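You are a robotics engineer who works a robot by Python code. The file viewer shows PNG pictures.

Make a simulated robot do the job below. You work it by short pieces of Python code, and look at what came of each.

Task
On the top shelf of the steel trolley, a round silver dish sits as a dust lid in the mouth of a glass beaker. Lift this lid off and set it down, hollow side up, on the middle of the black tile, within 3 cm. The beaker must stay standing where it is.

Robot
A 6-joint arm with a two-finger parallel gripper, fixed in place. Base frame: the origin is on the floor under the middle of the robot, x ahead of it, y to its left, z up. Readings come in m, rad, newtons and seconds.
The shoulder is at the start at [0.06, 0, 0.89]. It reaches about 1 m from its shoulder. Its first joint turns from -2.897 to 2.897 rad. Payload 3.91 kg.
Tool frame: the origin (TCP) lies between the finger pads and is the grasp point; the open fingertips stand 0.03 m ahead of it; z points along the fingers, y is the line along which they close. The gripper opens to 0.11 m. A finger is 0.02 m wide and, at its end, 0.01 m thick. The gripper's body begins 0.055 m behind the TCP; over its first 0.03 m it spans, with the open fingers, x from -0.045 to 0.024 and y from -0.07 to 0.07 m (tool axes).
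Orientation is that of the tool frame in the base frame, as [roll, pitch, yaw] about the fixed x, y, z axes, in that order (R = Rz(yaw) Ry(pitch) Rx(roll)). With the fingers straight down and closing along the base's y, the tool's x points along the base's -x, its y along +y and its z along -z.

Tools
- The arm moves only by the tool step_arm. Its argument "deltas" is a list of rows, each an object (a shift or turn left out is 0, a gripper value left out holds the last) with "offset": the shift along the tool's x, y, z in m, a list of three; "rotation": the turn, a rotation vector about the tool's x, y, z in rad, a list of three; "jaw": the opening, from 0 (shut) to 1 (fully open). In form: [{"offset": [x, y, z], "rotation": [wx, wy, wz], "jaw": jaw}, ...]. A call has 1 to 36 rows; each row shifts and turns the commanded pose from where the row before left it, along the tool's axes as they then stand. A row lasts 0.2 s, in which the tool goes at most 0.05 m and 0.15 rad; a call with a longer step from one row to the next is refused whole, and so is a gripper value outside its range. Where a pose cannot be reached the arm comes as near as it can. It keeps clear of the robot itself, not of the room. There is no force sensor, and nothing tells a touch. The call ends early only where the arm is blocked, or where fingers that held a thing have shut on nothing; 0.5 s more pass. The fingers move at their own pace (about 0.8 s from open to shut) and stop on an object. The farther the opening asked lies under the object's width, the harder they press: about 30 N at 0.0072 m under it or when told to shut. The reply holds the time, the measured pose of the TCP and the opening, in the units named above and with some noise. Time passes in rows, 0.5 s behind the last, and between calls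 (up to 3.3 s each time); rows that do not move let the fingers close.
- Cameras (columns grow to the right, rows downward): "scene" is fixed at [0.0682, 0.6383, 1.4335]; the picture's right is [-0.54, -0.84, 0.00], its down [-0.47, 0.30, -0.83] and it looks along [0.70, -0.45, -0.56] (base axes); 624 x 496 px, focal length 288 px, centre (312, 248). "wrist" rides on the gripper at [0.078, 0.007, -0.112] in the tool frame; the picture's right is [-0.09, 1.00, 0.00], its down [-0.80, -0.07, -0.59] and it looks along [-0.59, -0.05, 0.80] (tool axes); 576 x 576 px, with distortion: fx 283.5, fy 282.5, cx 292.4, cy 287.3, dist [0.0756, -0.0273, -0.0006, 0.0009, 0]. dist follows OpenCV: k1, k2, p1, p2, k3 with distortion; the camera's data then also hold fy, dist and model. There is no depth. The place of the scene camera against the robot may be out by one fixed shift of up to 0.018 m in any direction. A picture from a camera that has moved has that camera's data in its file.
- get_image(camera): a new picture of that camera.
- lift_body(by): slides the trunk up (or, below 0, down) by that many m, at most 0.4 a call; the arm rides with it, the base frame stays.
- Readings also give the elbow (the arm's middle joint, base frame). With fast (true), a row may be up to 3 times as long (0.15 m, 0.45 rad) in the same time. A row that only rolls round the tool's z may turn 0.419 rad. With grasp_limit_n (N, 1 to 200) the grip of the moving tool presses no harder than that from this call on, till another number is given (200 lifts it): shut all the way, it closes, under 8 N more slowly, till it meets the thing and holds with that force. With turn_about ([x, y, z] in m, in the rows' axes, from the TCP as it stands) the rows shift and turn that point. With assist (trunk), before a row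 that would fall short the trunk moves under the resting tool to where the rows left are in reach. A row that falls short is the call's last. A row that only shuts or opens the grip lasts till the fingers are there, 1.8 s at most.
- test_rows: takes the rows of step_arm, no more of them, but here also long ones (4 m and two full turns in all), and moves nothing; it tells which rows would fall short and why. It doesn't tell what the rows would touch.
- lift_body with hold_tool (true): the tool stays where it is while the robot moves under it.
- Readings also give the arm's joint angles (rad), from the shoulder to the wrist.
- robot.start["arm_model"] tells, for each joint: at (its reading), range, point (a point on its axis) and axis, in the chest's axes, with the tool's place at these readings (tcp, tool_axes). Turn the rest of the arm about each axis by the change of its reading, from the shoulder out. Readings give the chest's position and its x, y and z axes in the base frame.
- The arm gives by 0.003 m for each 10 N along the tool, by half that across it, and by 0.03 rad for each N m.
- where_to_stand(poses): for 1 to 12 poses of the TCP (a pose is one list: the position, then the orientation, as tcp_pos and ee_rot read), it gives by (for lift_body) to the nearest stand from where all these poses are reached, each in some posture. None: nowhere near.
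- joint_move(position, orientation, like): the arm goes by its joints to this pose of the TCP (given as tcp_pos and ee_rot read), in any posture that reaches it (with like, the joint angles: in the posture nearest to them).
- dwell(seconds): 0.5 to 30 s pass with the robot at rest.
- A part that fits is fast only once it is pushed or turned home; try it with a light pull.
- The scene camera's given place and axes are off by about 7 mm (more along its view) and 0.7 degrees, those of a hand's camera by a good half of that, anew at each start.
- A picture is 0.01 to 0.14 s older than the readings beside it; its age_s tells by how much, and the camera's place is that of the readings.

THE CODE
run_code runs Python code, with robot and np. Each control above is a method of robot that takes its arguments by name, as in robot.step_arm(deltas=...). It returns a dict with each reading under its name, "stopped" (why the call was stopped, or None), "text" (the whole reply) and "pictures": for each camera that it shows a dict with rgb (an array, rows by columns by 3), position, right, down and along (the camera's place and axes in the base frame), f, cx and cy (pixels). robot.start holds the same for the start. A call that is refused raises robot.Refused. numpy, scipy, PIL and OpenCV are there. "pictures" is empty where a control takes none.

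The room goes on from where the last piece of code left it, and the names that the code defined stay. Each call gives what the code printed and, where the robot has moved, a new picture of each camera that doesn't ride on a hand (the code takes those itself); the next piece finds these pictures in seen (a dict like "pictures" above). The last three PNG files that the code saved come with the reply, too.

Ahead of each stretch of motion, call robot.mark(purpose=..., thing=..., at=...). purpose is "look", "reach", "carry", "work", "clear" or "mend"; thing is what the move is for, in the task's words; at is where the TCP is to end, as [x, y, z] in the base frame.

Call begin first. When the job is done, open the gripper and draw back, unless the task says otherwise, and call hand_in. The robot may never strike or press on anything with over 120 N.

Request:
begin()

```text
The code runs in /workdir/runs/start0.
time_s: 0.0
tcp_pos: [0.2196, 0.3899, 1.2109]
ee_rot: [-3.14, 0.001, -3.141]
grip_width: 0.11
joint angles: [-1.337, 0.265, 0.0, 0.888, 0.0, 1.986, 1.335]
elbow: [0.0756, 0.0624, 1.3169]
trunk travel left (down, up): [-0.305, 0.235]
chest position: [-0.0002, 0.0001, 0.8886]
chest axes: [[1.0, 0.0004, 0.0002], [-0.0004, 1.0, -0.0011], [-0.0002, 0.0011, 1.0]]
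at 0 s; pictures: scene
```

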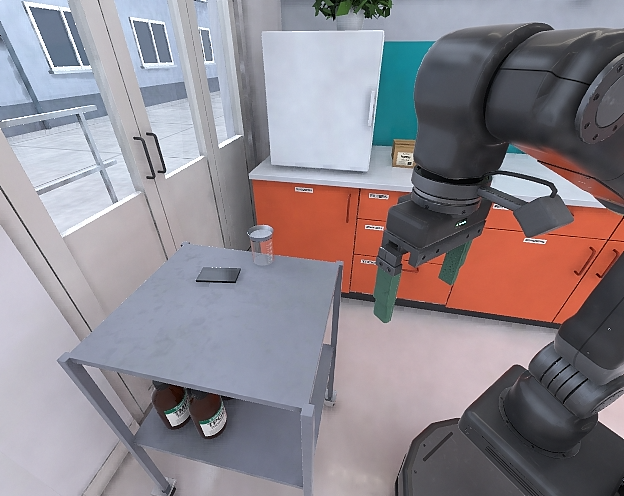

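```python
from PIL import Image
import cv2
print({k:v for k,v in robot.start.items() if k not in('pictures',)})
s=robot.get_image(camera='scene'); w=robot.get_image(camera='wrist')
S=s['pictures']['scene']; W=w['pictures']['wrist']
print({k:v for k,v in S.items() if k!='rgb'}); print({k:v for k,v in W.items() if k!='rgb'})
Image.fromarray(W['rgb']).save('w0.png')
Image.fromarray(S['rgb']).crop((180,200,300,300)).resize((1080,900),Image.BICUBIC).save('s0c.png')
```

```text
{'stopped': None, 'text': 'time_s: 0.0\ntcp_pos: [0.2196, 0.3899, 1.2109]\nee_rot: [-3.14, 0.001, -3.141]\ngrip_width: 0.11\njoint angles: [-1.337, 0.265, 0.0, 0.888, 0.0, 1.986, 1.335]\nelbow: [0.0756, 0.0624, 1.3169]\ntrunk travel left (down, up): [-0.305, 0.235]\nchest position: [-0.0002, 0.0001, 0.8886]\nchest axes: [[1.0, 0.0004, 0.0002], [-0.0004, 1.0, -0.0011], [-0.0002, 0.0011, 1.0]]', 'time_s': 0.0, 'tcp_pos': [0.2196, 0.3899, 1.2109], 'ee_rot': [-3.14, 0.001, -3.141], 'grip_width': 0.11, 'joint angles': [-1.337, 0.265, 0.0, 0.888, 0.0, 1.986, 1.335], 'elbow': [0.0756, 0.0624, 1.3169], 'trunk travel left (down, up)': [-0.305, 0.235], 'chest position': [-0.0002, 0.0001, 0.8886], 'chest axes': [[1.0, 0.0004, 0.0002], [-0.0004, 1.0, -0.0011], [-0.0002, 0.0011, 1.0]], 'arm_model': {'at': [-1.33605, 0.26564, 0.0, 0.8889, 0.0, 1.98706, 1.33553], 'range': [[-2.86234, 2.86234], [-1.46608, 2.05949], [0.0, 0.0], [0.03491, 2.6529], [-2.86234, 2.86234], [-2.00713, 2.00713], [-3.00197, 3.00197]], 'point': [[0.0601, -0.0008, -0.1799], [0.0601, -0.001, 0.0001], [0.068, 0.0318, 0.1246], [0.0753, 0.0614, 0.4282], [0.1045, 0.1836, 0.4292], [0.2199, 0.3861, 0.5284], [0.2199, 0.3862, 0.4584]], 'axis': [[-0.0002, 0.0011, -1.0], [-0.9726, 0.2326, 0.0004], [0.0, 0.0, 0.0], [-0.9726, 0.2326, 0.0004], [0.2128, 0.8891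, 0.4053], [-0.9726, 0.2326, 0.0004], [-0.0001, 0.0011, -1.0]], 'slides': [False, False, False, False, False, False, False], 'tcp': [0.2198, 0.3863, 0.3234], 'tool_axes': [[-1.0, -0.0006, 0.0001], [-0.0006, 1.0, 0.0011], [-0.0001, 0.0011, -1.0]]}}
{'position': array([0.0682, 0.6383, 1.4335]), 'right': array([-0.5409, -0.8411,  0.    ]), 'down': array([-0.4727,  0.3039, -0.8272]), 'along': array([ 0.6957, -0.4474, -0.562 ]), 'f': 288.3, 'cx': 312.0, 'cy': 248.0, 'age_s': 0.026}
{'position': array([0.1392, 0.3961, 1.3237]), 'right': array([ 8.710e-02,  9.962e-01, -9.000e-04]), 'down': array([ 0.8008, -0.0695,  0.5948]), 'along': array([ 0.5925, -0.0526, -0.8038]), 'f': 283.5, 'cx': 292.4, 'cy': 287.3, 'fy': 282.5, 'dist': array([ 0.0756, -0.0273, -0.0006,  0.0009,  0.    ]), 'model': 'radial', 'age_s': 0.021}
at 0 s; pictures: w0.png, s0c.png
```

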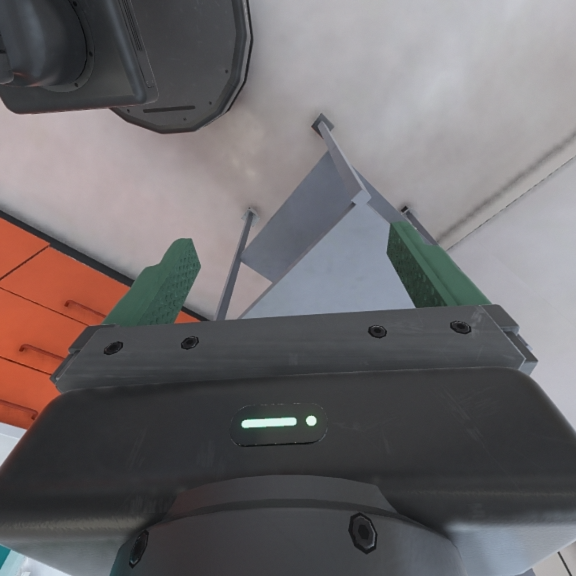

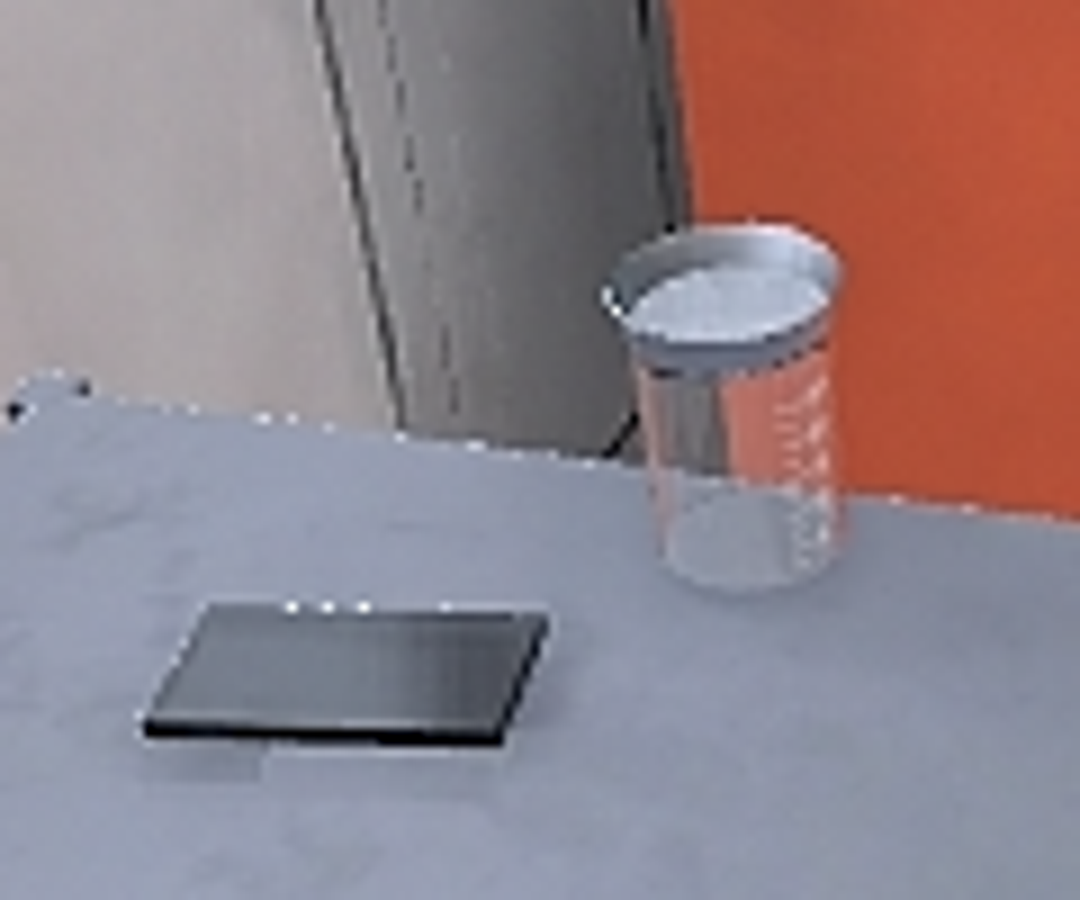

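```python
from scipy.spatial.transform import Rotation as Rot
def ray(P,u,v):
    if 'dist' in P:
        K=np.array([[P['f'],0,P['cx']],[0,P['fy'],P['cy']],[0,0,1]])
        x,y=cv2.undistortPoints(np.array([[[u,v]]],float),K,np.array(P['dist']))[0,0]
    else: x,y=(u-P['cx'])/P['f'],(v-P['cy'])/P['f']
    d=x*P['right']+y*P['down']+P['along']; return np.array(P['position']),d/np.linalg.norm(d)
def proj(P,X):
    X=np.atleast_2d(X)-P['position']
    c=np.stack([X@P['right'],X@P['down'],X@P['along']],1)
    K=np.array([[P['f'],0,P['cx']],[0,P.get('fy',P['f']),P['cy']],[0,0,1]])
    return cv2.projectPoints(c,np.zeros(3),np.zeros(3),K,np.array(P.get('dist',np.zeros(5)),float))[0][:,0]
def tri(rs):
    A=np.zeros((3,3));b=np.zeros(3)
    for o,d in rs:
        M=np.eye(3)-np.outer(d,d);A+=M;b+=M@o
    X=np.linalg.solve(A,b)
    return X,[np.linalg.norm(np.cross(X-o,d)) for o,d in rs]
def onz(P,u,v,z):
    o,d=ray(P,u,v);return o+d*(z-o[2])/d[2]
def crop(P,box,k,name):
    Image.fromarray(P['rgb']).crop(box).resize(((box[2]-box[0])*k,(box[3]-box[1])*k),Image.BICUBIC).save(name)
print(tri([ray(S,308,408),ray(W,361,197)]))
crop(W,(220,100,460,330),4,'a.png'); crop(S,(40,220,380,496),3,'b.png')
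```

```text
(array([0.30697753, 0.49128582, 0.87194068]), [np.float64(0.0034155575004944333), np.float64(0.003415557500494539)])
at 0 s; pictures: a.png, b.png
```

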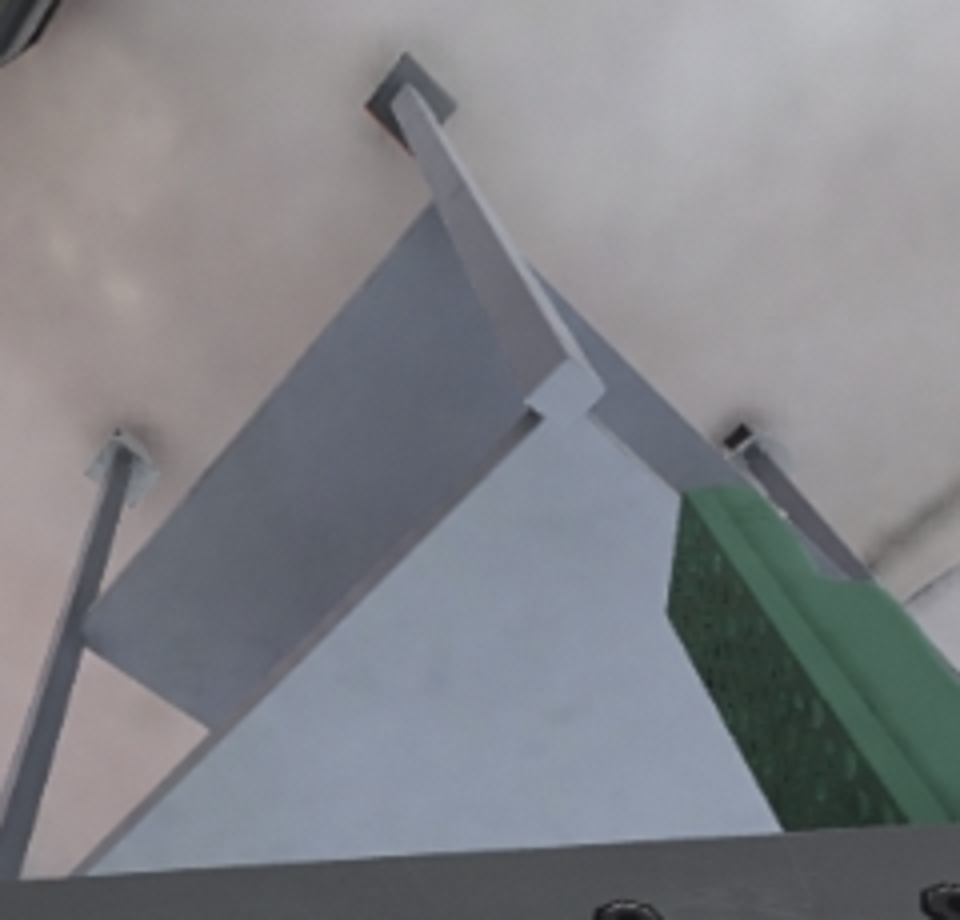

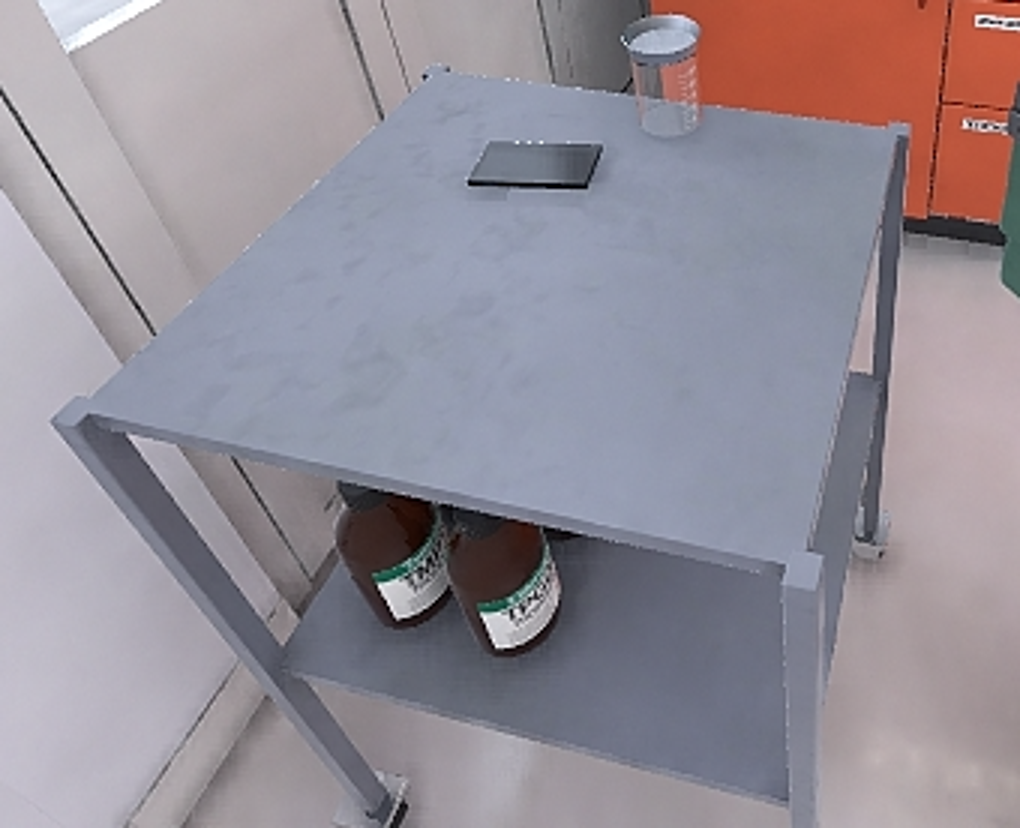

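```python
print(tri([ray(S,40+804/3-.5,220+570/3-.5),ray(W,220+566/4-.5,100+396/4-.5)]))
for z in (0.85,0.865,0.88):
    T=[onz(S,180+u/9-.5,200+v/9-.5,z+.006) for u,v in [(210,605),(550,612),(502,733),(142,722)]]
    print(z,np.round(T,3),np.mean(T,0),[np.linalg.norm(T[i]-T[i-1]) for i in range(4)])
    B=onz(S,180+748/9-.5,200+545/9-.5,z);print('base',B)
    o,d=ray(S,180+724/9-.5,200+283/9-.5)
    t=((B-o)[:2]@d[:2])/(d[:2]@d[:2]);top=o+t*d;print('top',top)
    print(np.linalg.norm(onz(S,180+605/9-.5,200+292/9-.5,top[2])-onz(S,180+843/9-.5,200+272/9-.5,top[2])))
    print([np.round(onz(S,40+u/3,220+v/3,z),3) for u,v in [(804,570),(75,410),(435,72),(898,130)]])
```

```text
(array([0.3095279 , 0.49221086, 0.86630409]), [np.float64(0.0015730948121907113), np.float64(0.0015730948121909084)])
0.85 [[0.884 0.536 0.856]
 [0.814 0.434 0.856]
 [0.759 0.472 0.856]
 [0.831 0.573 0.856]] [0.82201386 0.50387197 0.856     ] [np.float64(0.06483201430607631), np.float64(0.1238107365027975), np.float64(0.06643734680550294), np.float64(0.12408939506650252)]
base [0.81993126 0.35407367 0.85      ]
top [0.81902623 0.35170268 0.96447802]
0.08300070073827548
[array([0.317, 0.488, 0.85 ]), array([0.723, 0.897, 0.85 ]), array([1.065, 0.552, 0.85 ]), array([0.664, 0.146, 0.85 ])]
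0.865 [[0.863 0.539 0.871]
 [0.794 0.439 0.871]
 [0.741 0.477 0.871]
 [0.811 0.575 0.871]] [0.80243428 0.50736361 0.871     ] [np.float64(0.06314806588254177), np.float64(0.12059487321701054), np.float64(0.06471170143393155), np.float64(0.12086629389594401)]
base [0.80060655 0.36138026 0.865     ]
top [0.79972479 0.35907022 0.97653514]
0.0808670066318931
[array([0.31 , 0.492, 0.865]), array([0.706, 0.891, 0.865]), array([1.039, 0.555, 0.865]), array([0.649, 0.159, 0.865])]
0.88 [[0.842 0.541 0.886]
 [0.775 0.445 0.886]
 [0.723 0.481 0.886]
 [0.791 0.577 0.886]] [0.7828547  0.51085525 0.886     ] [np.float64(0.06146411745900739), np.float64(0.11737900993122367), np.float64(0.06298605606235985), np.float64(0.11764319272538548)]
base [0.78128184 0.36868685 0.88      ]
top [0.78042334 0.36643776 0.98859226]
0.07873331252551069
[array([0.304, 0.495, 0.88 ]), array([0.69 , 0.884, 0.88 ]), array([1.014, 0.557, 0.88 ]), array([0.634, 0.172, 0.88 ])]
at 0 s; pictures: none, as the robot has not moved
```

```python
def Rtool(tilt,az):
    t,a=np.radians(tilt),np.radians(az)
    z=np.array([np.sin(t)*np.cos(a),np.sin(t)*np.sin(a),-np.cos(t)]);y=np.array([-np.sin(a),np.cos(a),0]);return np.stack([np.cross(y,z),y,z],1)
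def eul(R): return list(Rot.from_matrix(R).as_euler('xyz'))
def pose(r): return np.array(r['tcp_pos']),Rot.from_euler('xyz',r['ee_rot']).as_matrix()
def rows_from(p,R,poses,jaws=None):
    rows=[]
    for i,(q,Q) in enumerate(poses):
        r={'offset':[float(x) for x in R.T@(q-p)],'rotation':[float(x) for x in Rot.from_matrix(R.T@Q).as_rotvec()]}
        if jaws is not None and jaws[i] is not None: r['jaw']=float(jaws[i])
        rows.append(r);p,R=q,Q
    return rows
p0,R0=pose(robot.start)
for tilt in (30,35,40,45):
  for az in (0,10,20):
    R=Rtool(tilt,az)
    g=np.array([0.80,0.36,0.976])-0.018*R[:,2]; pl=np.array([0.802,0.507,0.892])-0.018*R[:,2]
    ws=robot.where_to_stand(poses=[list(map(float,list(x)+eul(R))) for x in (g,g+[0,0,.04],pl,pl+[0,0,.1])])
    t=robot.test_rows(deltas=rows_from(p0,R0,[(g-0.15*R[:,2],R),(g,R),(g+[0,0,.04],R),(pl+[0,0,.1],R),(pl,R)]))
    print(tilt,az,ws['text'][:150],'|',t['text'][:250])
```

```text
30 0 by: None | would fall short: row 4, 5 (row 4: joint 3 at its end (1 is at the shoulder); short by 0.15 m and 0.0 rad; no clear posture reaches the last pose from here; with assist the robot looks for a place from which the rows are in reach)
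30 10 by: None | would fall short: row 4, 5 (row 4: joint 3 at its end (1 is at the shoulder); short by 0.134 m and 0.0 rad; no clear posture reaches the last pose from here; it does with the tool turned by [0.384, -0.314, 0.192] rad about the base axes; with assist 
30 20 by: None | would fall short: row 4, 5 (row 4: joint 3 at its end (1 is at the shoulder); short by 0.123 m and 0.0 rad; the last pose is in reach with the trunk moved by 0.15 m; with assist the robot looks for a place from which the rows are in reach)
35 0 by: None | would fall short: row 4, 5 (row 4: joint 3 at its end (1 is at the shoulder); short by 0.108 m and 0.0 rad; no clear posture reaches the last pose from here; it does with the tool turned by [0.297, -0.367, 0.209] rad about the base axes; with assist 
35 10 by: None | would fall short: row 4, 5 (row 4: joint 3 at its end (1 is at the shoulder); short by 0.089 m and 0.0 rad; the last pose is in reach with the trunk moved by 0.1 m; with assist the robot looks for a place from which the rows are in reach)
35 20 by: None | would fall short: row 4, 5 (row 4: joint 3 at its end (1 is at the shoulder); short by 0.079 m and 0.0 rad; the last pose is in reach with the trunk moved by 0.05 m; with assist the robot looks for a place from which the rows are in reach)
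40 0 by: None | would fall short: row 4, 5 (row 4: joint 3 at its end (1 is at the shoulder); short by 0.076 m and 0.0 rad; the last pose is in reach with the trunk moved by 0.05 m; with assist the robot looks for a place from which the rows are in reach)
40 10 by: None | would fall short: row 4, 5 (row 4: joint 3 at its end (1 is at the shoulder); short by 0.051 m and 0.0 rad; another posture of the arm reaches the last pose; with assist the robot looks for a place from which the rows are in reach)
40 20 by: None | would fall short: row 4, 5 (row 4: joint 3 at its end (1 is at the shoulder); short by 0.038 m and 0.0 rad; another posture of the arm reaches the last pose; with assist the robot looks for a place from which the rows are in reach)
45 0 by: None | would fall short: row 4, 5 (row 4: joint 3 at its end (1 is at the shoulder); short by 0.047 m and 0.0 rad; another posture of the arm reaches the last pose; with assist the robot looks for a place from which the rows are in reach)
45 10 by: None | would fall short: row 4 (row 4: joint 3 at its end (1 is at the shoulder); short by 0.022 m and 0.0 rad; another posture of the arm reaches the last pose; with assist the robot looks for a place from which the rows are in reach)
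45 20 by: 0.2 | would fall short: row 4 (row 4: joint 3 at its end (1 is at the shoulder); short by 0.005 m and 0.0 rad; another posture of the arm reaches the last pose; with assist the robot looks for a place from which the rows are in reach)
at 0 s; pictures: scene
```

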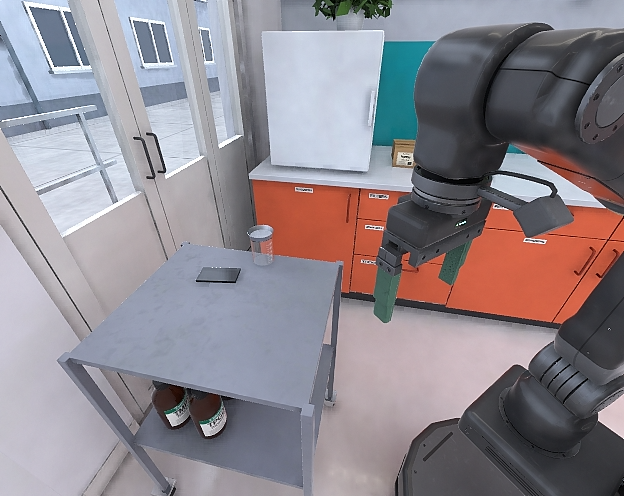

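```python
from scipy.optimize import least_squares
AM=robot.start['arm_model']
def fk(q,cz=0.8886):
    T=np.eye(4);pts=[]
    for i in range(7):
        a=np.array(AM['axis'][i]);p=np.array(AM['point'][i])
        pts.append((T@np.r_[p,1])[:3]+[0,0,cz])
        if np.linalg.norm(a)==0: continue
        Rr=Rot.from_rotvec(a/np.linalg.norm(a)*(q[i]-AM['at'][i])).as_matrix()
        M=np.eye(4);M[:3,:3]=Rr;M[:3,3]=p-Rr@p;T=T@M
    return (T@np.r_[AM['tcp'],1])[:3]+[0,0,cz],T[:3,:3]@np.array(AM['tool_axes']).T,pts
def ik(p,R,cz=0.8886,q0=(-.5,.8,0,.6,0,1,0)):
    idx=[0,1,3,4,5,6];lo=np.array(AM['range'])[idx,0];hi=np.array(AM['range'])[idx,1]
    def f(x):
        q=np.zeros(7);q[idx]=x;a,B,_=fk(q,cz);return np.r_[a-p,.3*Rot.from_matrix(B.T@R).as_rotvec()]
    s=least_squares(f,np.array(q0)[idx],bounds=(lo,hi));q=np.zeros(7);q[idx]=s.x;return q,np.linalg.norm(s.fun)
np.set_printoptions(precision=4,suppress=True,linewidth=150)
for tilt,az in [(45,15),(45,25),(48,15),(50,15),(50,20),(55,15)]:
  R=Rtool(tilt,az)
  for cz in (0.8886,1.04):
    pl=np.array([0.802,0.507,0.892])-0.018*R[:,2]
    print(tilt,az,cz,[ (np.round(q,2),round(e,3)) for q,e in (ik(pl,R,cz),ik(pl+[0,0,.1],R,cz))])
# gripper body width from the wrist picture
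Wt=dict(W); 
for k in ('right','down','along'): Wt[k]=R0.T@W[k]
Wt['position']=R0.T@(W['position']-p0)
for u,v,x in [(52,378,.024),(537,362,.024),(498,305,.024),(85,327,.024),(575,415,.03),(0,465,.03),(190,238,.01),(390,222,.01),(200,265,-.01),(387,252,-.01),(408,221,.01),(178,240,.01)]:
    o,d=ray(Wt,u,v);print(u,v,o+d*(x-o[0])/d[0])
crop(S,(360,160,590,340),4,'a.png')
```

```text
45 15 0.8886 [(array([-0.75,  1.24,  0.  ,  0.34, -0.44,  0.89,  0.65]), np.float64(0.0)), (array([-0.75,  1.25,  0.  ,  0.03, -0.37,  1.15,  0.51]), np.float64(0.004))]
45 15 1.04 [(array([-0.74,  1.37,  0.  ,  0.51, -0.6 ,  0.62,  0.86]), np.float64(0.0)), (array([-0.75,  1.27,  0.  ,  0.43, -0.49,  0.78,  0.72]), np.float64(0.0))]
45 25 0.8886 [(array([-0.72,  1.2 ,  0.  ,  0.4 , -0.28,  0.8 ,  0.4 ]), np.float64(0.0)), (array([-0.72,  1.21,  0.  ,  0.08, -0.23,  1.09,  0.31]), np.float64(0.0))]
45 25 1.04 [(array([-0.72,  1.34,  0.  ,  0.55, -0.4 ,  0.52,  0.55]), np.float64(0.0)), (array([-0.72,  1.23,  0.  ,  0.48, -0.32,  0.69,  0.45]), np.float64(0.0))]
48 15 0.8886 [(array([-0.75,  1.21,  0.  ,  0.43, -0.52,  0.79,  0.72]), np.float64(0.0)), (array([-0.75,  1.22,  0.  ,  0.13, -0.42,  1.06,  0.56]), np.float64(0.0))]
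48 15 1.04 [(array([-0.74,  1.36,  0.  ,  0.58, -0.73,  0.54,  0.99]), np.float64(0.0)), (array([-0.75,  1.25,  0.  ,  0.51, -0.58,  0.69,  0.81]), np.float64(0.0))]
50 15 0.8886 [(array([-0.75,  1.2 ,  0.  ,  0.49, -0.57,  0.73,  0.78]), np.float64(0.0)), (array([-0.76,  1.18,  0.  ,  0.22, -0.46,  0.98,  0.6 ]), np.float64(0.0))]
50 15 1.04 [(array([-0.74,  1.36,  0.  ,  0.63, -0.83,  0.49,  1.09]), np.float64(0.0)), (array([-0.75,  1.24,  0.  ,  0.56, -0.65,  0.63,  0.88]), np.float64(0.0))]
50 20 0.8886 [(array([-0.74,  1.18,  0.  ,  0.52, -0.49,  0.67,  0.65]), np.float64(0.0)), (array([-0.74,  1.15,  0.  ,  0.28, -0.38,  0.92,  0.5 ]), np.float64(0.0))]
50 20 1.04 [(array([-0.72,  1.34,  0.  ,  0.65, -0.76,  0.42,  0.96]), np.float64(0.0)), (array([-0.73,  1.22,  0.  ,  0.59, -0.56,  0.57,  0.74]), np.float64(0.0))]
55 15 0.8886 [(array([-0.75,  1.17,  0.  ,  0.61, -0.76,  0.59,  0.96]), np.float64(0.0)), (array([-0.76,  1.13,  0.  ,  0.4 , -0.57,  0.8 ,  0.72]), np.float64(0.0))]
55 15 1.04 [(array([-0.72,  1.35,  0.  ,  0.72, -1.18,  0.4 ,  1.42]), np.float64(0.0)), (array([-0.74,  1.22,  0.  ,  0.67, -0.88,  0.51,  1.1 ]), np.float64(0.0))]
52 378 [ 0.024  -0.0589 -0.0673]
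537 362 [ 0.024   0.055  -0.0705]
498 305 [ 0.024   0.0577 -0.0513]
85 327 [ 0.024  -0.0617 -0.0491]
575 415 [ 0.03    0.0485 -0.0859]
0 465 [ 0.03   -0.0487 -0.09  ]
190 238 [ 0.01   -0.0598  0.0382]
390 222 [0.01   0.0546 0.0377]
200 265 [-0.01   -0.0604  0.0406]
387 252 [-0.01    0.0556  0.0391]
408 221 [0.01   0.064  0.0369]
178 240 [ 0.01   -0.0663  0.0367]
at 0 s; pictures: a.png
```

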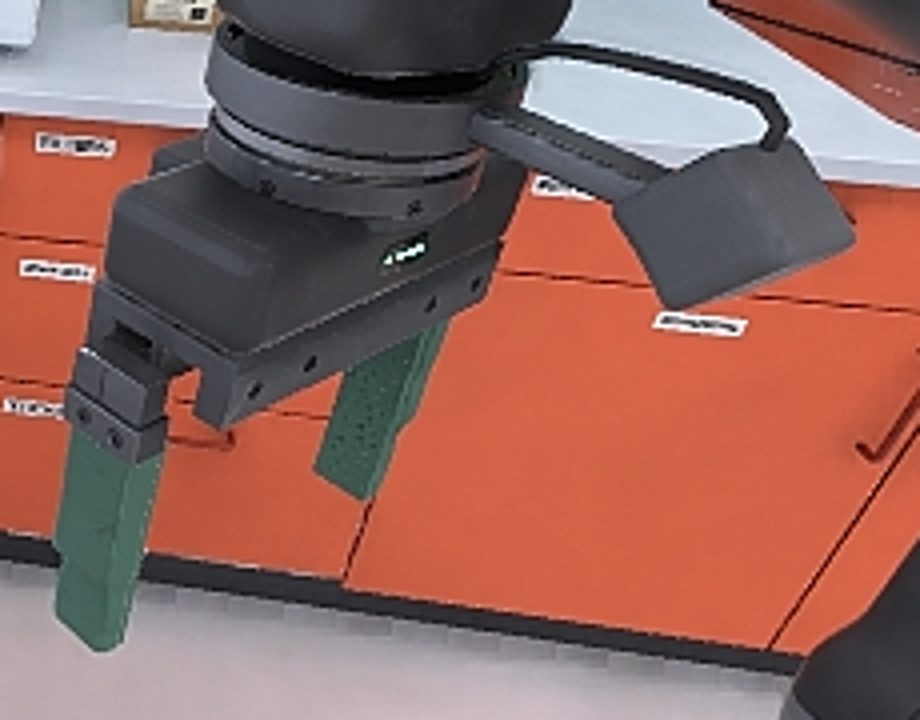

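```python
def ease(n):
    t=np.arange(1,n+1)/n; return 0.5-0.5*np.cos(np.pi*t)
def line(p,R,q,Q,n):
    w=Rot.from_matrix(R.T@Q).as_rotvec()
    return [(p+(q-p)*s,R@Rot.from_rotvec(w*s).as_matrix()) for s in ease(n)]
Rg=Rtool(47,18)
p1=np.array([0.665,0.320,1.125])
rows=rows_from(p0,R0,line(p0,R0,p1,Rg,16))
print(robot.test_rows(deltas=rows)['text'])
robot.mark(purpose='reach',thing='round silver dish (lid) on the beaker',at=[0.787,0.356,0.988])
r=robot.step_arm(deltas=rows);print(r['text'])
cp,cR=p1,Rg
w1=robot.get_image(camera='wrist');W1=w1['pictures']['wrist']
crop(W1,(0,0,576,576),2,'w1.png')
```

```text
every row is in reach
time_s: 4.2
tcp_pos: [0.6641, 0.3185, 1.1259]
ee_rot: [-3.14, 0.818, -2.825]
grip_width: 0.11
joint angles: [-0.648, 0.522, 0.0, 1.025, -0.33, 0.833, 0.459]
elbow: [0.1993, 0.1014, 1.2874]
joints allow a turn about the tool's z of: [2.443, -3.491]
trunk travel left (down, up): [-0.305, 0.235]
chest position: [0.0009, 0.0005, 0.8895]
chest axes: [[1.0, 0.0, -0.0009], [0.0, 1.0, -0.001], [0.0009, 0.001, 1.0]]
at 4 s; pictures: scene, w1.png
```

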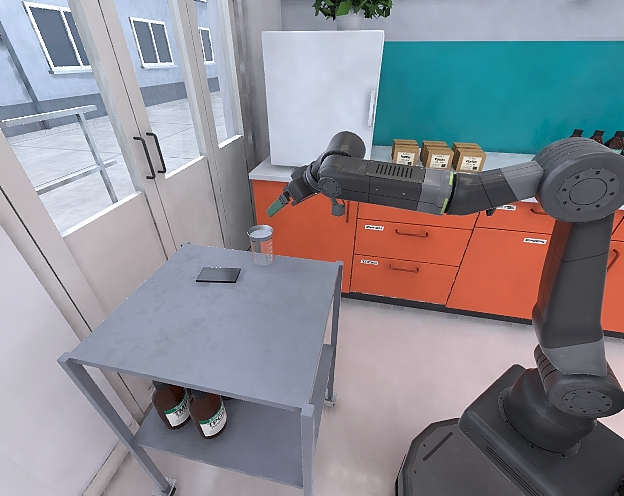

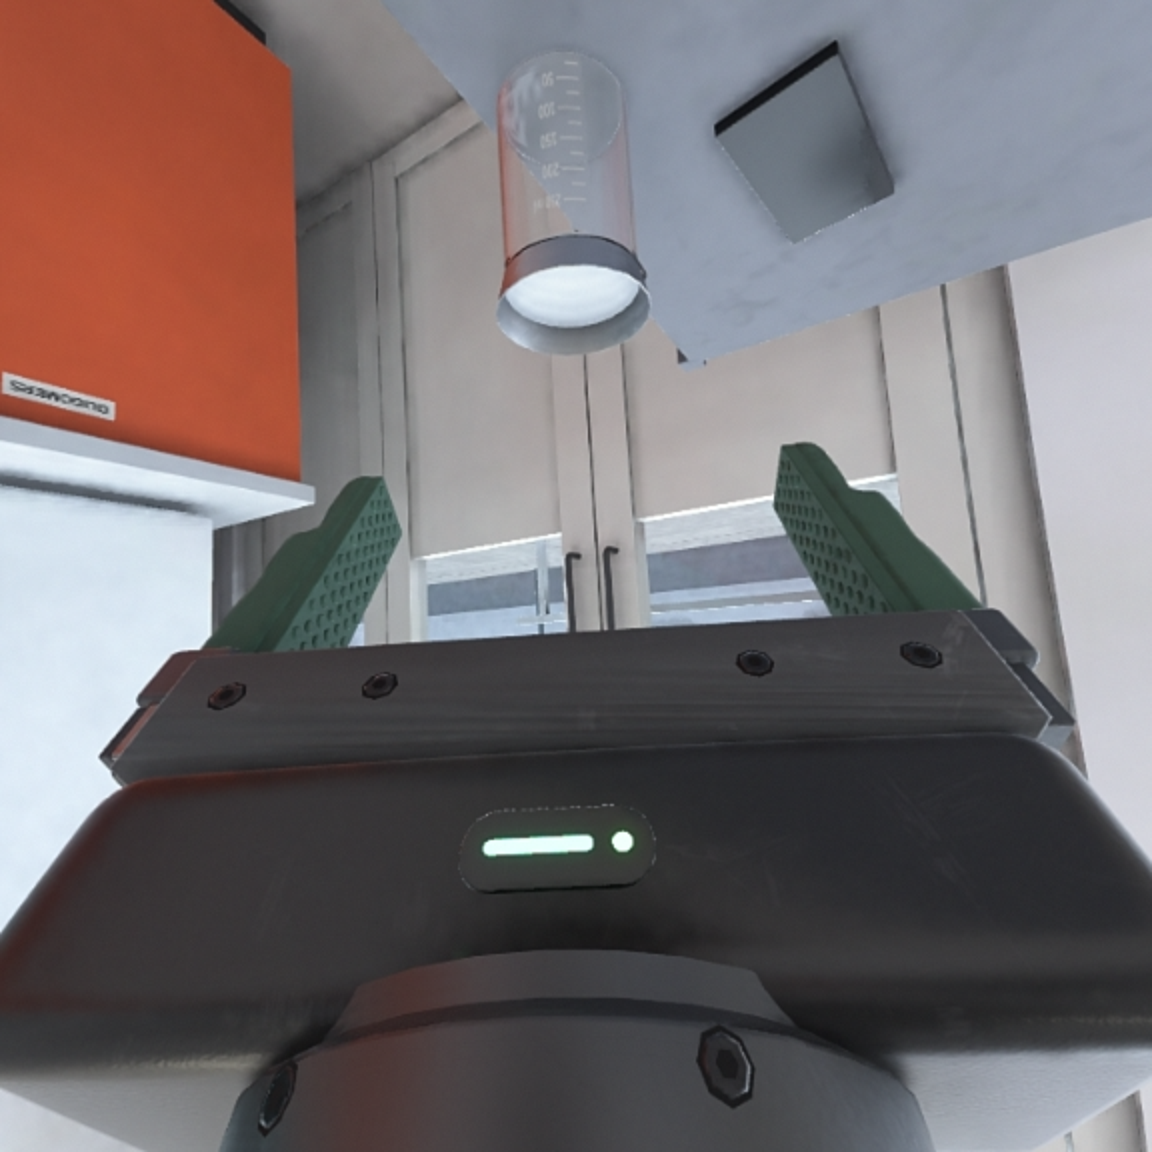

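```python
def avg(cam,n=5):
    ps=[robot.get_image(camera=cam)['pictures'][cam] for _ in range(n)]
    P=dict(ps[0]);P['rgb']=np.mean([p['rgb'].astype(float) for p in ps],0).round().astype(np.uint8)
    for k in ('position','right','down','along'): P[k]=np.mean([p[k] for p in ps],0)
    return P
W1=avg('wrist');print(W1['position'])
crop(W1,(230,15,350,190),7,'a.png');crop(W1,(345,10,460,130),8,'b.png');crop(W1,(150,200,450,340),4,'c.png')
```

```text
[0.534  0.283  1.1459]
at 4 s; pictures: a.png, b.png, c.png
```

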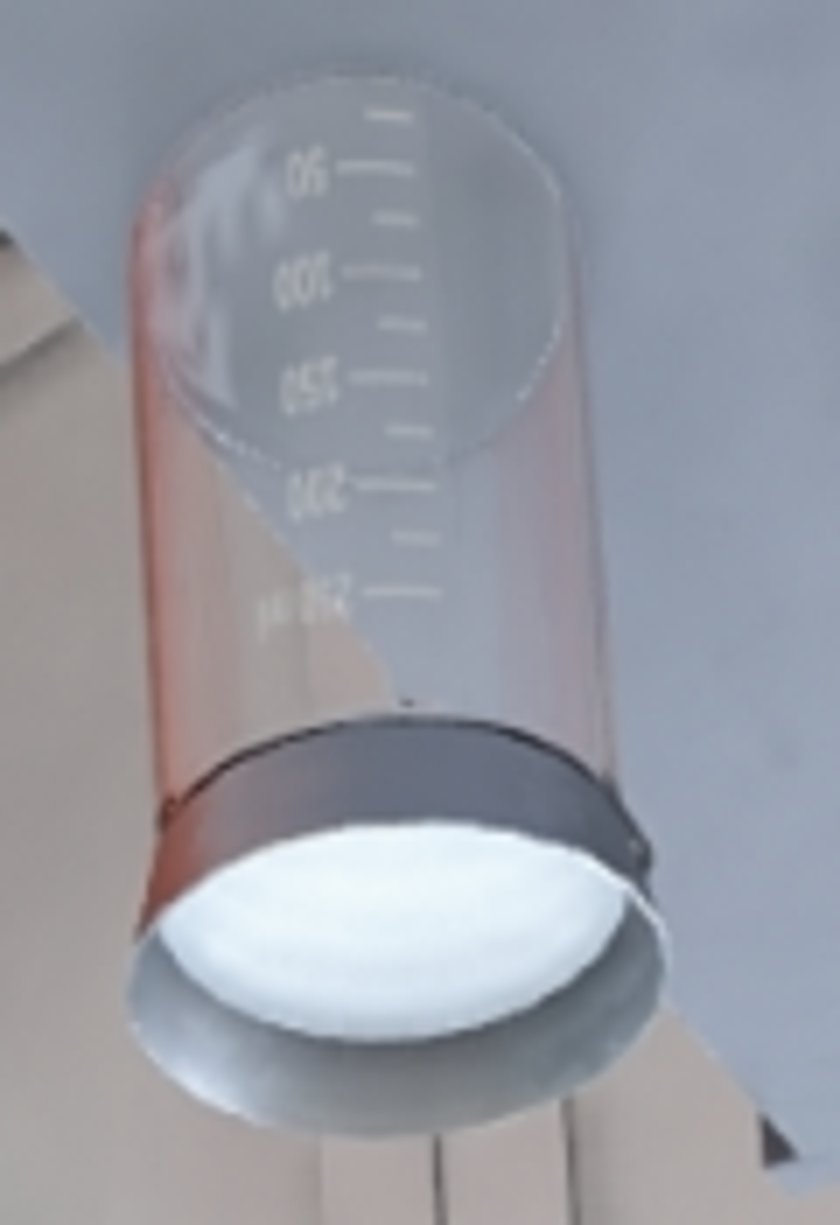

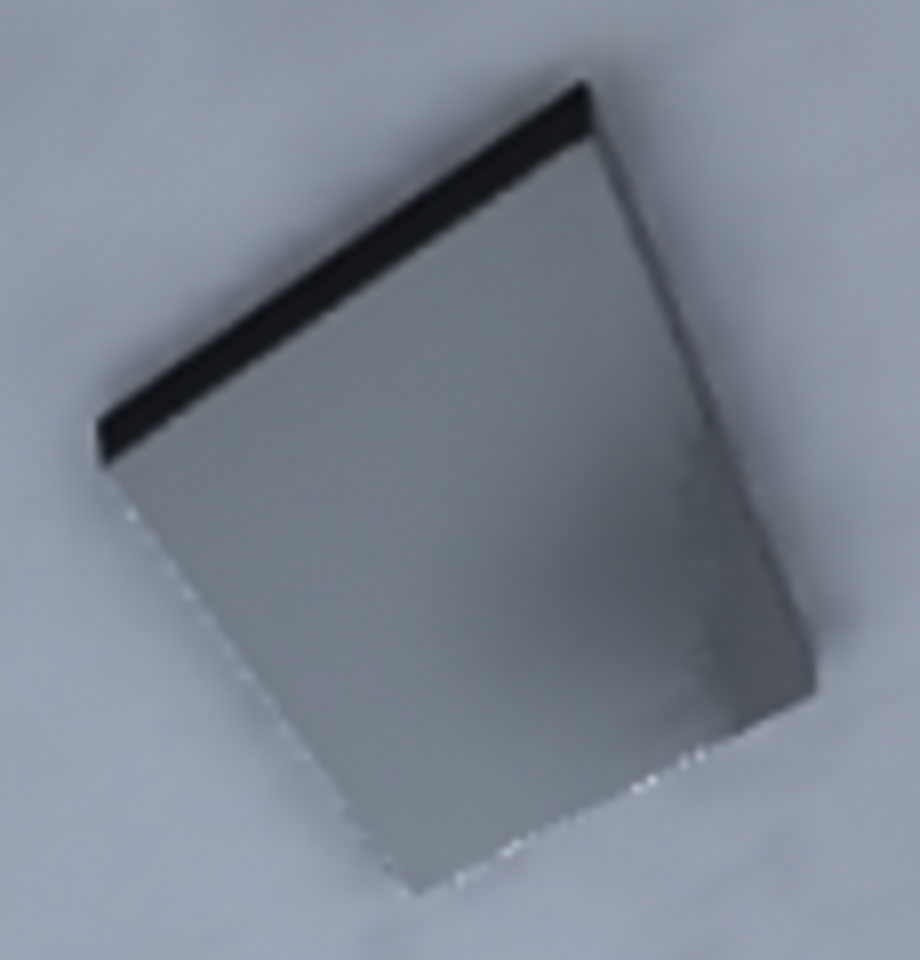

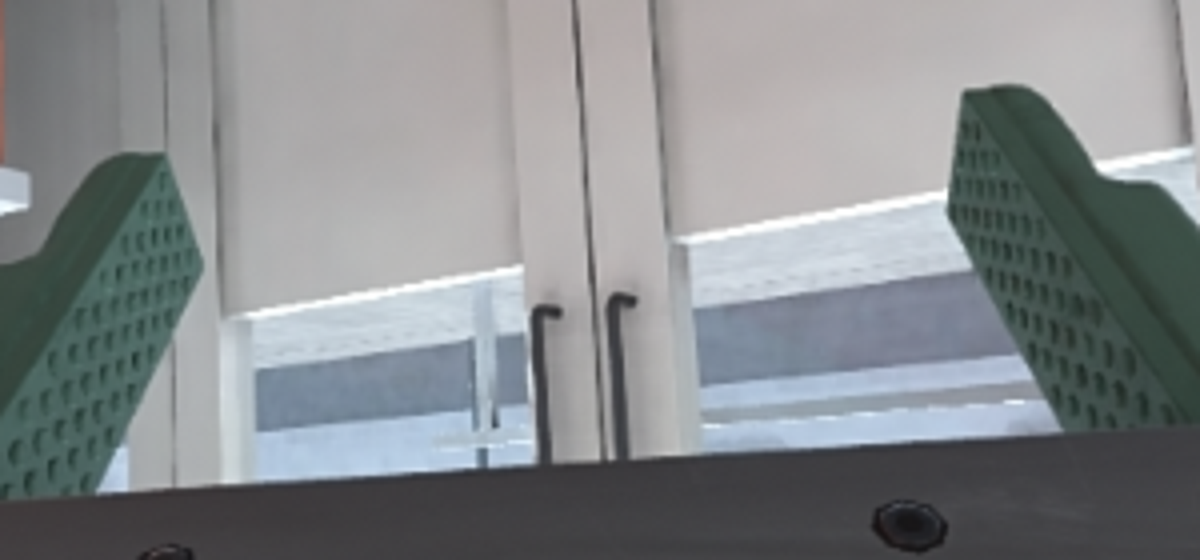

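```python
def un(box,k,pts): return [(box[0]+u/k-.5,box[1]+v/k-.5) for u,v in pts]
def circ(P,pts,z):
    X=np.array([onz(P,u,v,z) for u,v in pts])[:,:2]
    s=least_squares(lambda c:np.linalg.norm(X-c[:2],axis=1)-c[2],np.r_[X.mean(0),.04]);return s.x,np.abs(s.fun).max()
rim1=un((230,15),7,[(128,990),(140,938),(220,872),(320,833),(420,821),(520,833),(620,882),(668,960),(640,1035),(560,1096),(460,1130),(370,1138),(260,1122),(170,1070)])
bot1=un((230,15),7,[(165,925),(220,995),(300,1031),(380,1041),(480,1027),(570,985),(622,915)])
base1=un((230,15),7,[(350,70),(250,92),(170,160),(460,95),(555,185),(555,340),(500,420),(230,440),(170,380)])
tile1=un((345,10),8,[(105,468),(594,132),(818,690),(415,897)])
tileS=un((180,200),9,[(502,733),(142,722),(210,605),(550,612)])
for a,b in zip(tile1,[tileS[3],tileS[0],tileS[1],tileS[2]]): print(tri([ray(W1,*a),ray(S,*b)]))
print()
for a,b in zip(tile1,tileS): print(tri([ray(W1,*a),ray(S,*b)]))
for z in (.96,.975,.99): print('rim',z,circ(W1,rim1,z))
for z in (.945,.96,.975): print('bot',z,circ(W1,bot1,z))
for z in (.85,.865,.88):
    print('base',z,circ(W1,base1,z)); T=np.array([onz(W1,*a,z+.008) for a in tile1]);print(T.mean(0),[round(np.linalg.norm(T[i]-T[i-1]),4) for i in range(4)])
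print('far corner',tri([ray(W1,345,183),ray(S,40+435/3-.5,220+72/3-.5)]))
for (u,v),y in zip(un((150,200),4,[(165,154),(204,265),(963,92),(947,208)]),(-.055,-.055,.055,.055)):
    o,d=ray(Wt,u,v);print(o+d*(y-o[1])/d[1],o+d*(.03-o[2])/d[2])
```

```text
(array([0.7916, 0.4406, 0.8746]), [np.float64(0.0012514184265785856), np.float64(0.0012514184265784586)])
(array([0.7407, 0.4774, 0.8737]), [np.float64(0.0018045289211409818), np.float64(0.001804528921141032)])
(array([0.8122, 0.5752, 0.8719]), [np.float64(0.0012615237967799906), np.float64(0.0012615237967801385)])
(array([0.8636, 0.5387, 0.872 ]), [np.float64(0.0011990198609890359), np.float64(0.0011990198609892473)])

(array([0.822 , 0.4623, 0.8231]), [np.float64(0.01518785914499413), np.float64(0.015187859144993963)])
(array([0.8326, 0.5571, 0.8118]), [np.float64(0.03726467538080555), np.float64(0.0372646753808057)])
(array([0.7884, 0.5452, 0.9111]), [np.float64(0.010437588377707063), np.float64(0.010437588377707219)])
(array([0.7457, 0.4577, 0.9394]), [np.float64(0.024323497569677804), np.float64(0.024323497569677506)])
rim 0.96 (array([0.8309, 0.3648, 0.0433]), np.float64(0.0006677859405130881))
rim 0.975 (array([0.807 , 0.3582, 0.0398]), np.float64(0.0006139032669898251))
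rim 0.99 (array([0.783 , 0.3516, 0.0363]), np.float64(0.0005600205934490898))
bot 0.945 (array([0.8302, 0.3655, 0.0377]), np.float64(0.00036058621897032406))
bot 0.96 (array([0.8081, 0.3593, 0.0349]), np.float64(0.0003336634046217507))
bot 0.975 (array([0.786 , 0.3532, 0.0321]), np.float64(0.00030674059039932644))
base 0.85 (array([0.8192, 0.3619, 0.0343]), np.float64(0.0005206526173711506))
[0.8186 0.5214 0.858 ] [np.float64(0.1253), np.float64(0.0668), np.float64(0.1249), np.float64(0.0665)]
base 0.865 (array([0.8047, 0.3579, 0.0325]), np.float64(0.0004942592784539165))
[0.8038 0.5089 0.873 ] [np.float64(0.1187), np.float64(0.0633), np.float64(0.1184), np.float64(0.063)]
base 0.88 (array([0.7903, 0.3539, 0.0308]), np.float64(0.00046786593962952483))
[0.789  0.4965 0.888 ] [np.float64(0.1122), np.float64(0.0598), np.float64(0.1119), np.float64(0.0596)]
far corner (array([1.0607, 0.5538, 0.8586]), [np.float64(0.00302792136804946), np.float64(0.0030279213680493265)])
[ 0.0147 -0.055   0.0281] [ 0.0138 -0.0558  0.03  ]
[-0.0034 -0.055   0.0285] [-0.0043 -0.0556  0.03  ]
[0.0094 0.055  0.0383] [0.0133 0.0523 0.03  ]
[-0.0094  0.055   0.0387] [-0.0042  0.0522  0.03  ]
at 4 s; pictures: none, as the robot has not moved
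```

```python
D=np.array([0.805,0.359,0.977])
g=D-Rg@np.array([0.002,0,0.022])
p2=g-0.055*Rg[:,2]
robot.mark(purpose='reach',thing='round silver dish (lid) on the beaker',at=list(map(float,g)))
r=robot.step_arm(deltas=rows_from(cp,cR,line(cp,cR,p2,Rg,7)));print(p2,r['text'])
cp=p2
W2=avg('wrist');print(W2['position'])
crop(W2,(0,0,576,576),2,'w2.png')
c=proj(W2,D)[0].astype(int);box2=(c[0]-75,c[1]-65,c[0]+75,c[1]+35);print(box2)
crop(W2,box2,8,'a.png')
```

```text
[0.7527 0.342  1.031 ] time_s: 5.9
tcp_pos: [0.7526, 0.339, 1.0328]
ee_rot: [3.141, 0.818, -2.827]
grip_width: 0.11
joint angles: [-0.588, 0.766, 0.0, 0.89, -0.311, 0.71, 0.429]
elbow: [0.2789, 0.1458, 1.2354]
joints allow a turn about the tool's z of: [2.443, -3.316]
trunk travel left (down, up): [-0.305, 0.235]
chest position: [0.0014, 0.0008, 0.8895]
chest axes: [[1.0, 0.0, -0.0015], [0.0, 1.0, -0.0012], [0.0015, 0.0012, 1.0]]
[0.6214 0.303  1.0529]
(np.int64(222), np.int64(147), np.int64(372), np.int64(247))
at 6 s; pictures: scene, w2.png, a.png
```

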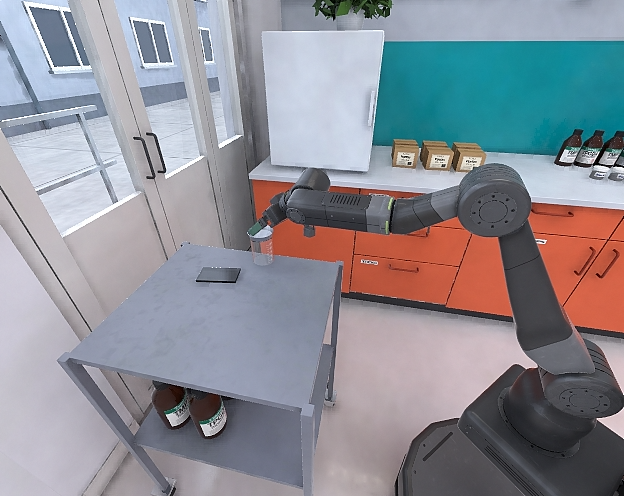

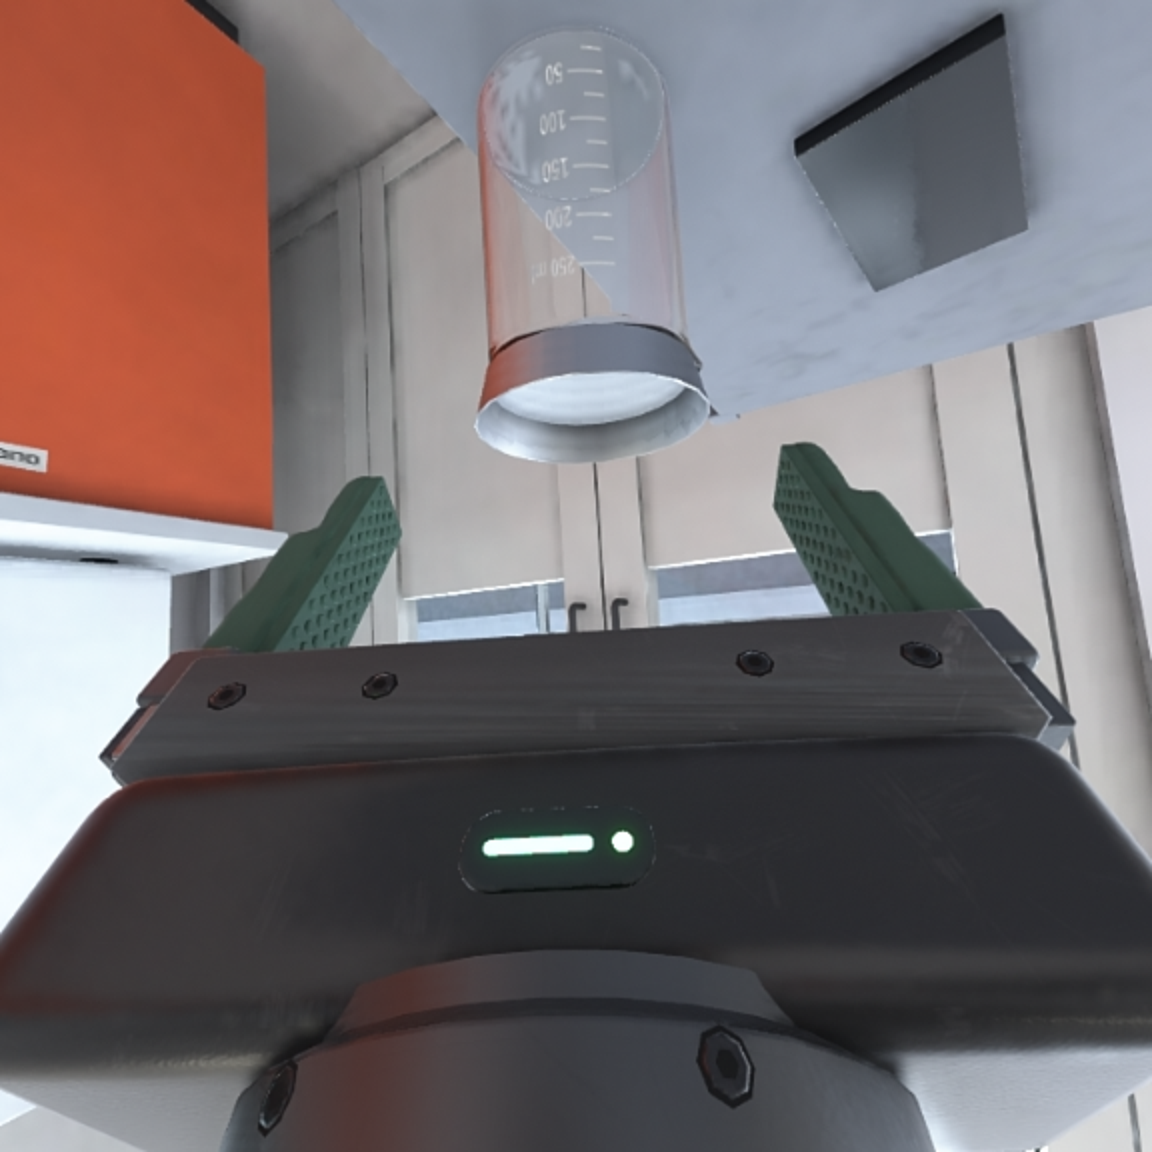

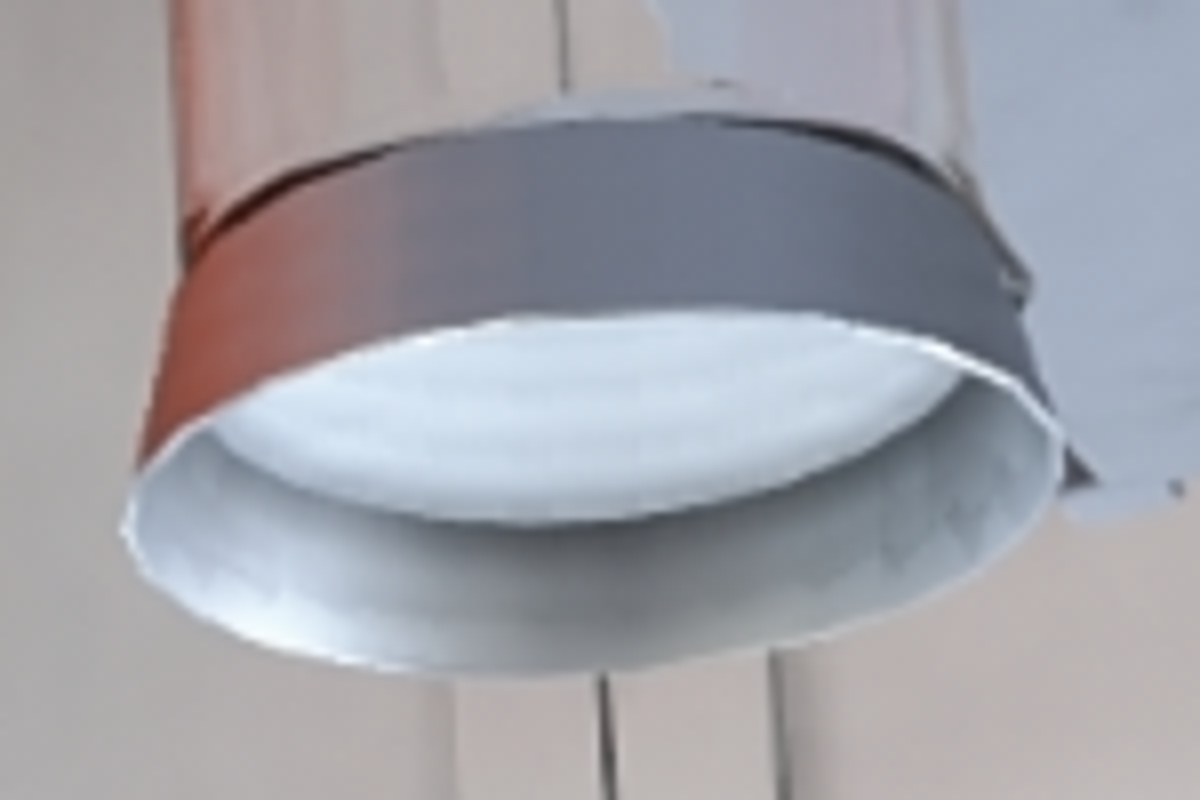

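```python
rim2=un(box2,8,[(121,530),(137,478),(190,422),(270,380),(380,342),(520,314),(700,305),(830,315),(940,342),(1020,385),(1065,440),(1050,505),(980,570),(870,622),(760,652),(640,673),(500,678),(350,665),(250,636),(150,580)])
bot2=un(box2,8,[(215,425),(290,478),(400,511),(540,526),(680,512),(800,481),(900,430),(960,378)])
low2=un(box2,8,[(200,255),(280,194),(400,149),(520,124),(680,117),(800,133),(900,167),(970,218)])
low1=un((230,15),7,[(180,808),(240,762),(320,729),(400,716),(480,724),(560,757),(610,800)])
def fitc(sets,x0):
    def f(x):
        out=[]
        for P,pts in sets:
            th=np.linspace(0,2*np.pi,2000);C=proj(P,np.c_[x[0]+x[3]*np.cos(th),x[1]+x[3]*np.sin(th),x[2]+0*th]).astype(np.float32)
            out+=[cv2.pointPolygonTest(C,(float(u),float(v)),True) for u,v in pts]
        return out
    s=least_squares(f,x0,diff_step=3e-4,x_scale=.01);return s.x,np.std(s.fun)
print('rim',fitc([(W1,rim1),(W2,rim2)],[.805,.358,.976,.04]))
print('bot',fitc([(W1,bot1),(W2,bot2)],[.805,.358,.96,.035]))
print('low',fitc([(W1,low1),(W2,low2)],[.805,.358,.96,.035]))
for z in (.956,.958,.96,.962,.964): print(z,circ(W2,low2,z),circ(W2,bot2,z))
tile2=un((0,0),2,[(796,156),(1005,33),(1028,229),(877,292)])
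TT=[tri([ray(W1,*a),ray(W2,*b)]) for a,b in zip(tile1,tile2)];print(TT)
print(tri([ray(W1,*un((345,10),8,[(97,420)])[0]),ray(W2,*un((0,0),2,[(794,141)])[0])]),tri([ray(W1,*un((345,10),8,[(585,78)])[0]),ray(W2,*un((0,0),2,[(1002,13)])[0])]))
print('spout',tri([ray(W1,*un((230,15),7,[(654,858)])[0]),ray(W2,*un(box2,8,[(1033,285)])[0])]), onz(W2,*un(box2,8,[(1033,285)])[0],.962))
crop(W2,(225,5,375,245),5,'a.png')
r=robot.get_image(camera='wrist');print(r['text'])
```

```text
rim (array([0.8009, 0.3566, 0.9787, 0.0392]), np.float64(0.26218070420053136))
bot (array([0.8029, 0.3578, 0.9636, 0.0341]), np.float64(0.15940528448120195))
low (array([0.7972, 0.3554, 0.9648, 0.0346]), np.float64(0.1795652610548313))
0.956 (array([0.815 , 0.3605, 0.0382]), np.float64(0.00016672768099591784)) (array([0.8187, 0.3626, 0.0368]), np.float64(0.00046300090968322966))
0.958 (array([0.811 , 0.3594, 0.0374]), np.float64(0.00016328644921146523)) (array([0.8146, 0.3614, 0.036 ]), np.float64(0.0004534446473555276))
0.96 (array([0.807 , 0.3582, 0.0367]), np.float64(0.00015984521738864055)) (array([0.8106, 0.3602, 0.0352]), np.float64(0.00044388838500943745))
0.962 (array([0.803 , 0.357 , 0.0359]), np.float64(0.00015640398563059738)) (array([0.8065, 0.3589, 0.0345]), np.float64(0.0004343321225895938))
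0.964 (array([0.799 , 0.3558, 0.0351]), np.float64(0.00015296275382394725)) (array([0.8024, 0.3577, 0.0337]), np.float64(0.0004247758601645252))
[(array([0.7953, 0.4427, 0.8723]), [np.float64(0.00018462020478358397), np.float64(0.0001846202047838259)]), (array([0.7422, 0.4781, 0.8748]), [np.float64(5.0449608587285125e-05), np.float64(5.0449608587452e-05)]), (array([0.8098, 0.5722, 0.876 ]), [np.float64(4.7842553198787364e-05), np.float64(4.7842553198850044e-05)]), (array([0.8591, 0.535 , 0.8769]), [np.float64(0.00018908646245327436), np.float64(0.00018908646245340168)])]
(array([0.7918, 0.4398, 0.8696]), [np.float64(0.00010809223113278275), np.float64(0.00010809223113276012)]) (array([0.741 , 0.4766, 0.8695]), [np.float64(0.00010283043797903556), np.float64(0.00010283043797902459)])
spout (array([0.7893, 0.3934, 0.9608]), [np.float64(0.0001313233891904182), np.float64(0.0001313233891903437)]) [0.787  0.3923 0.962 ]
taken
at 6 s; pictures: a.png
```

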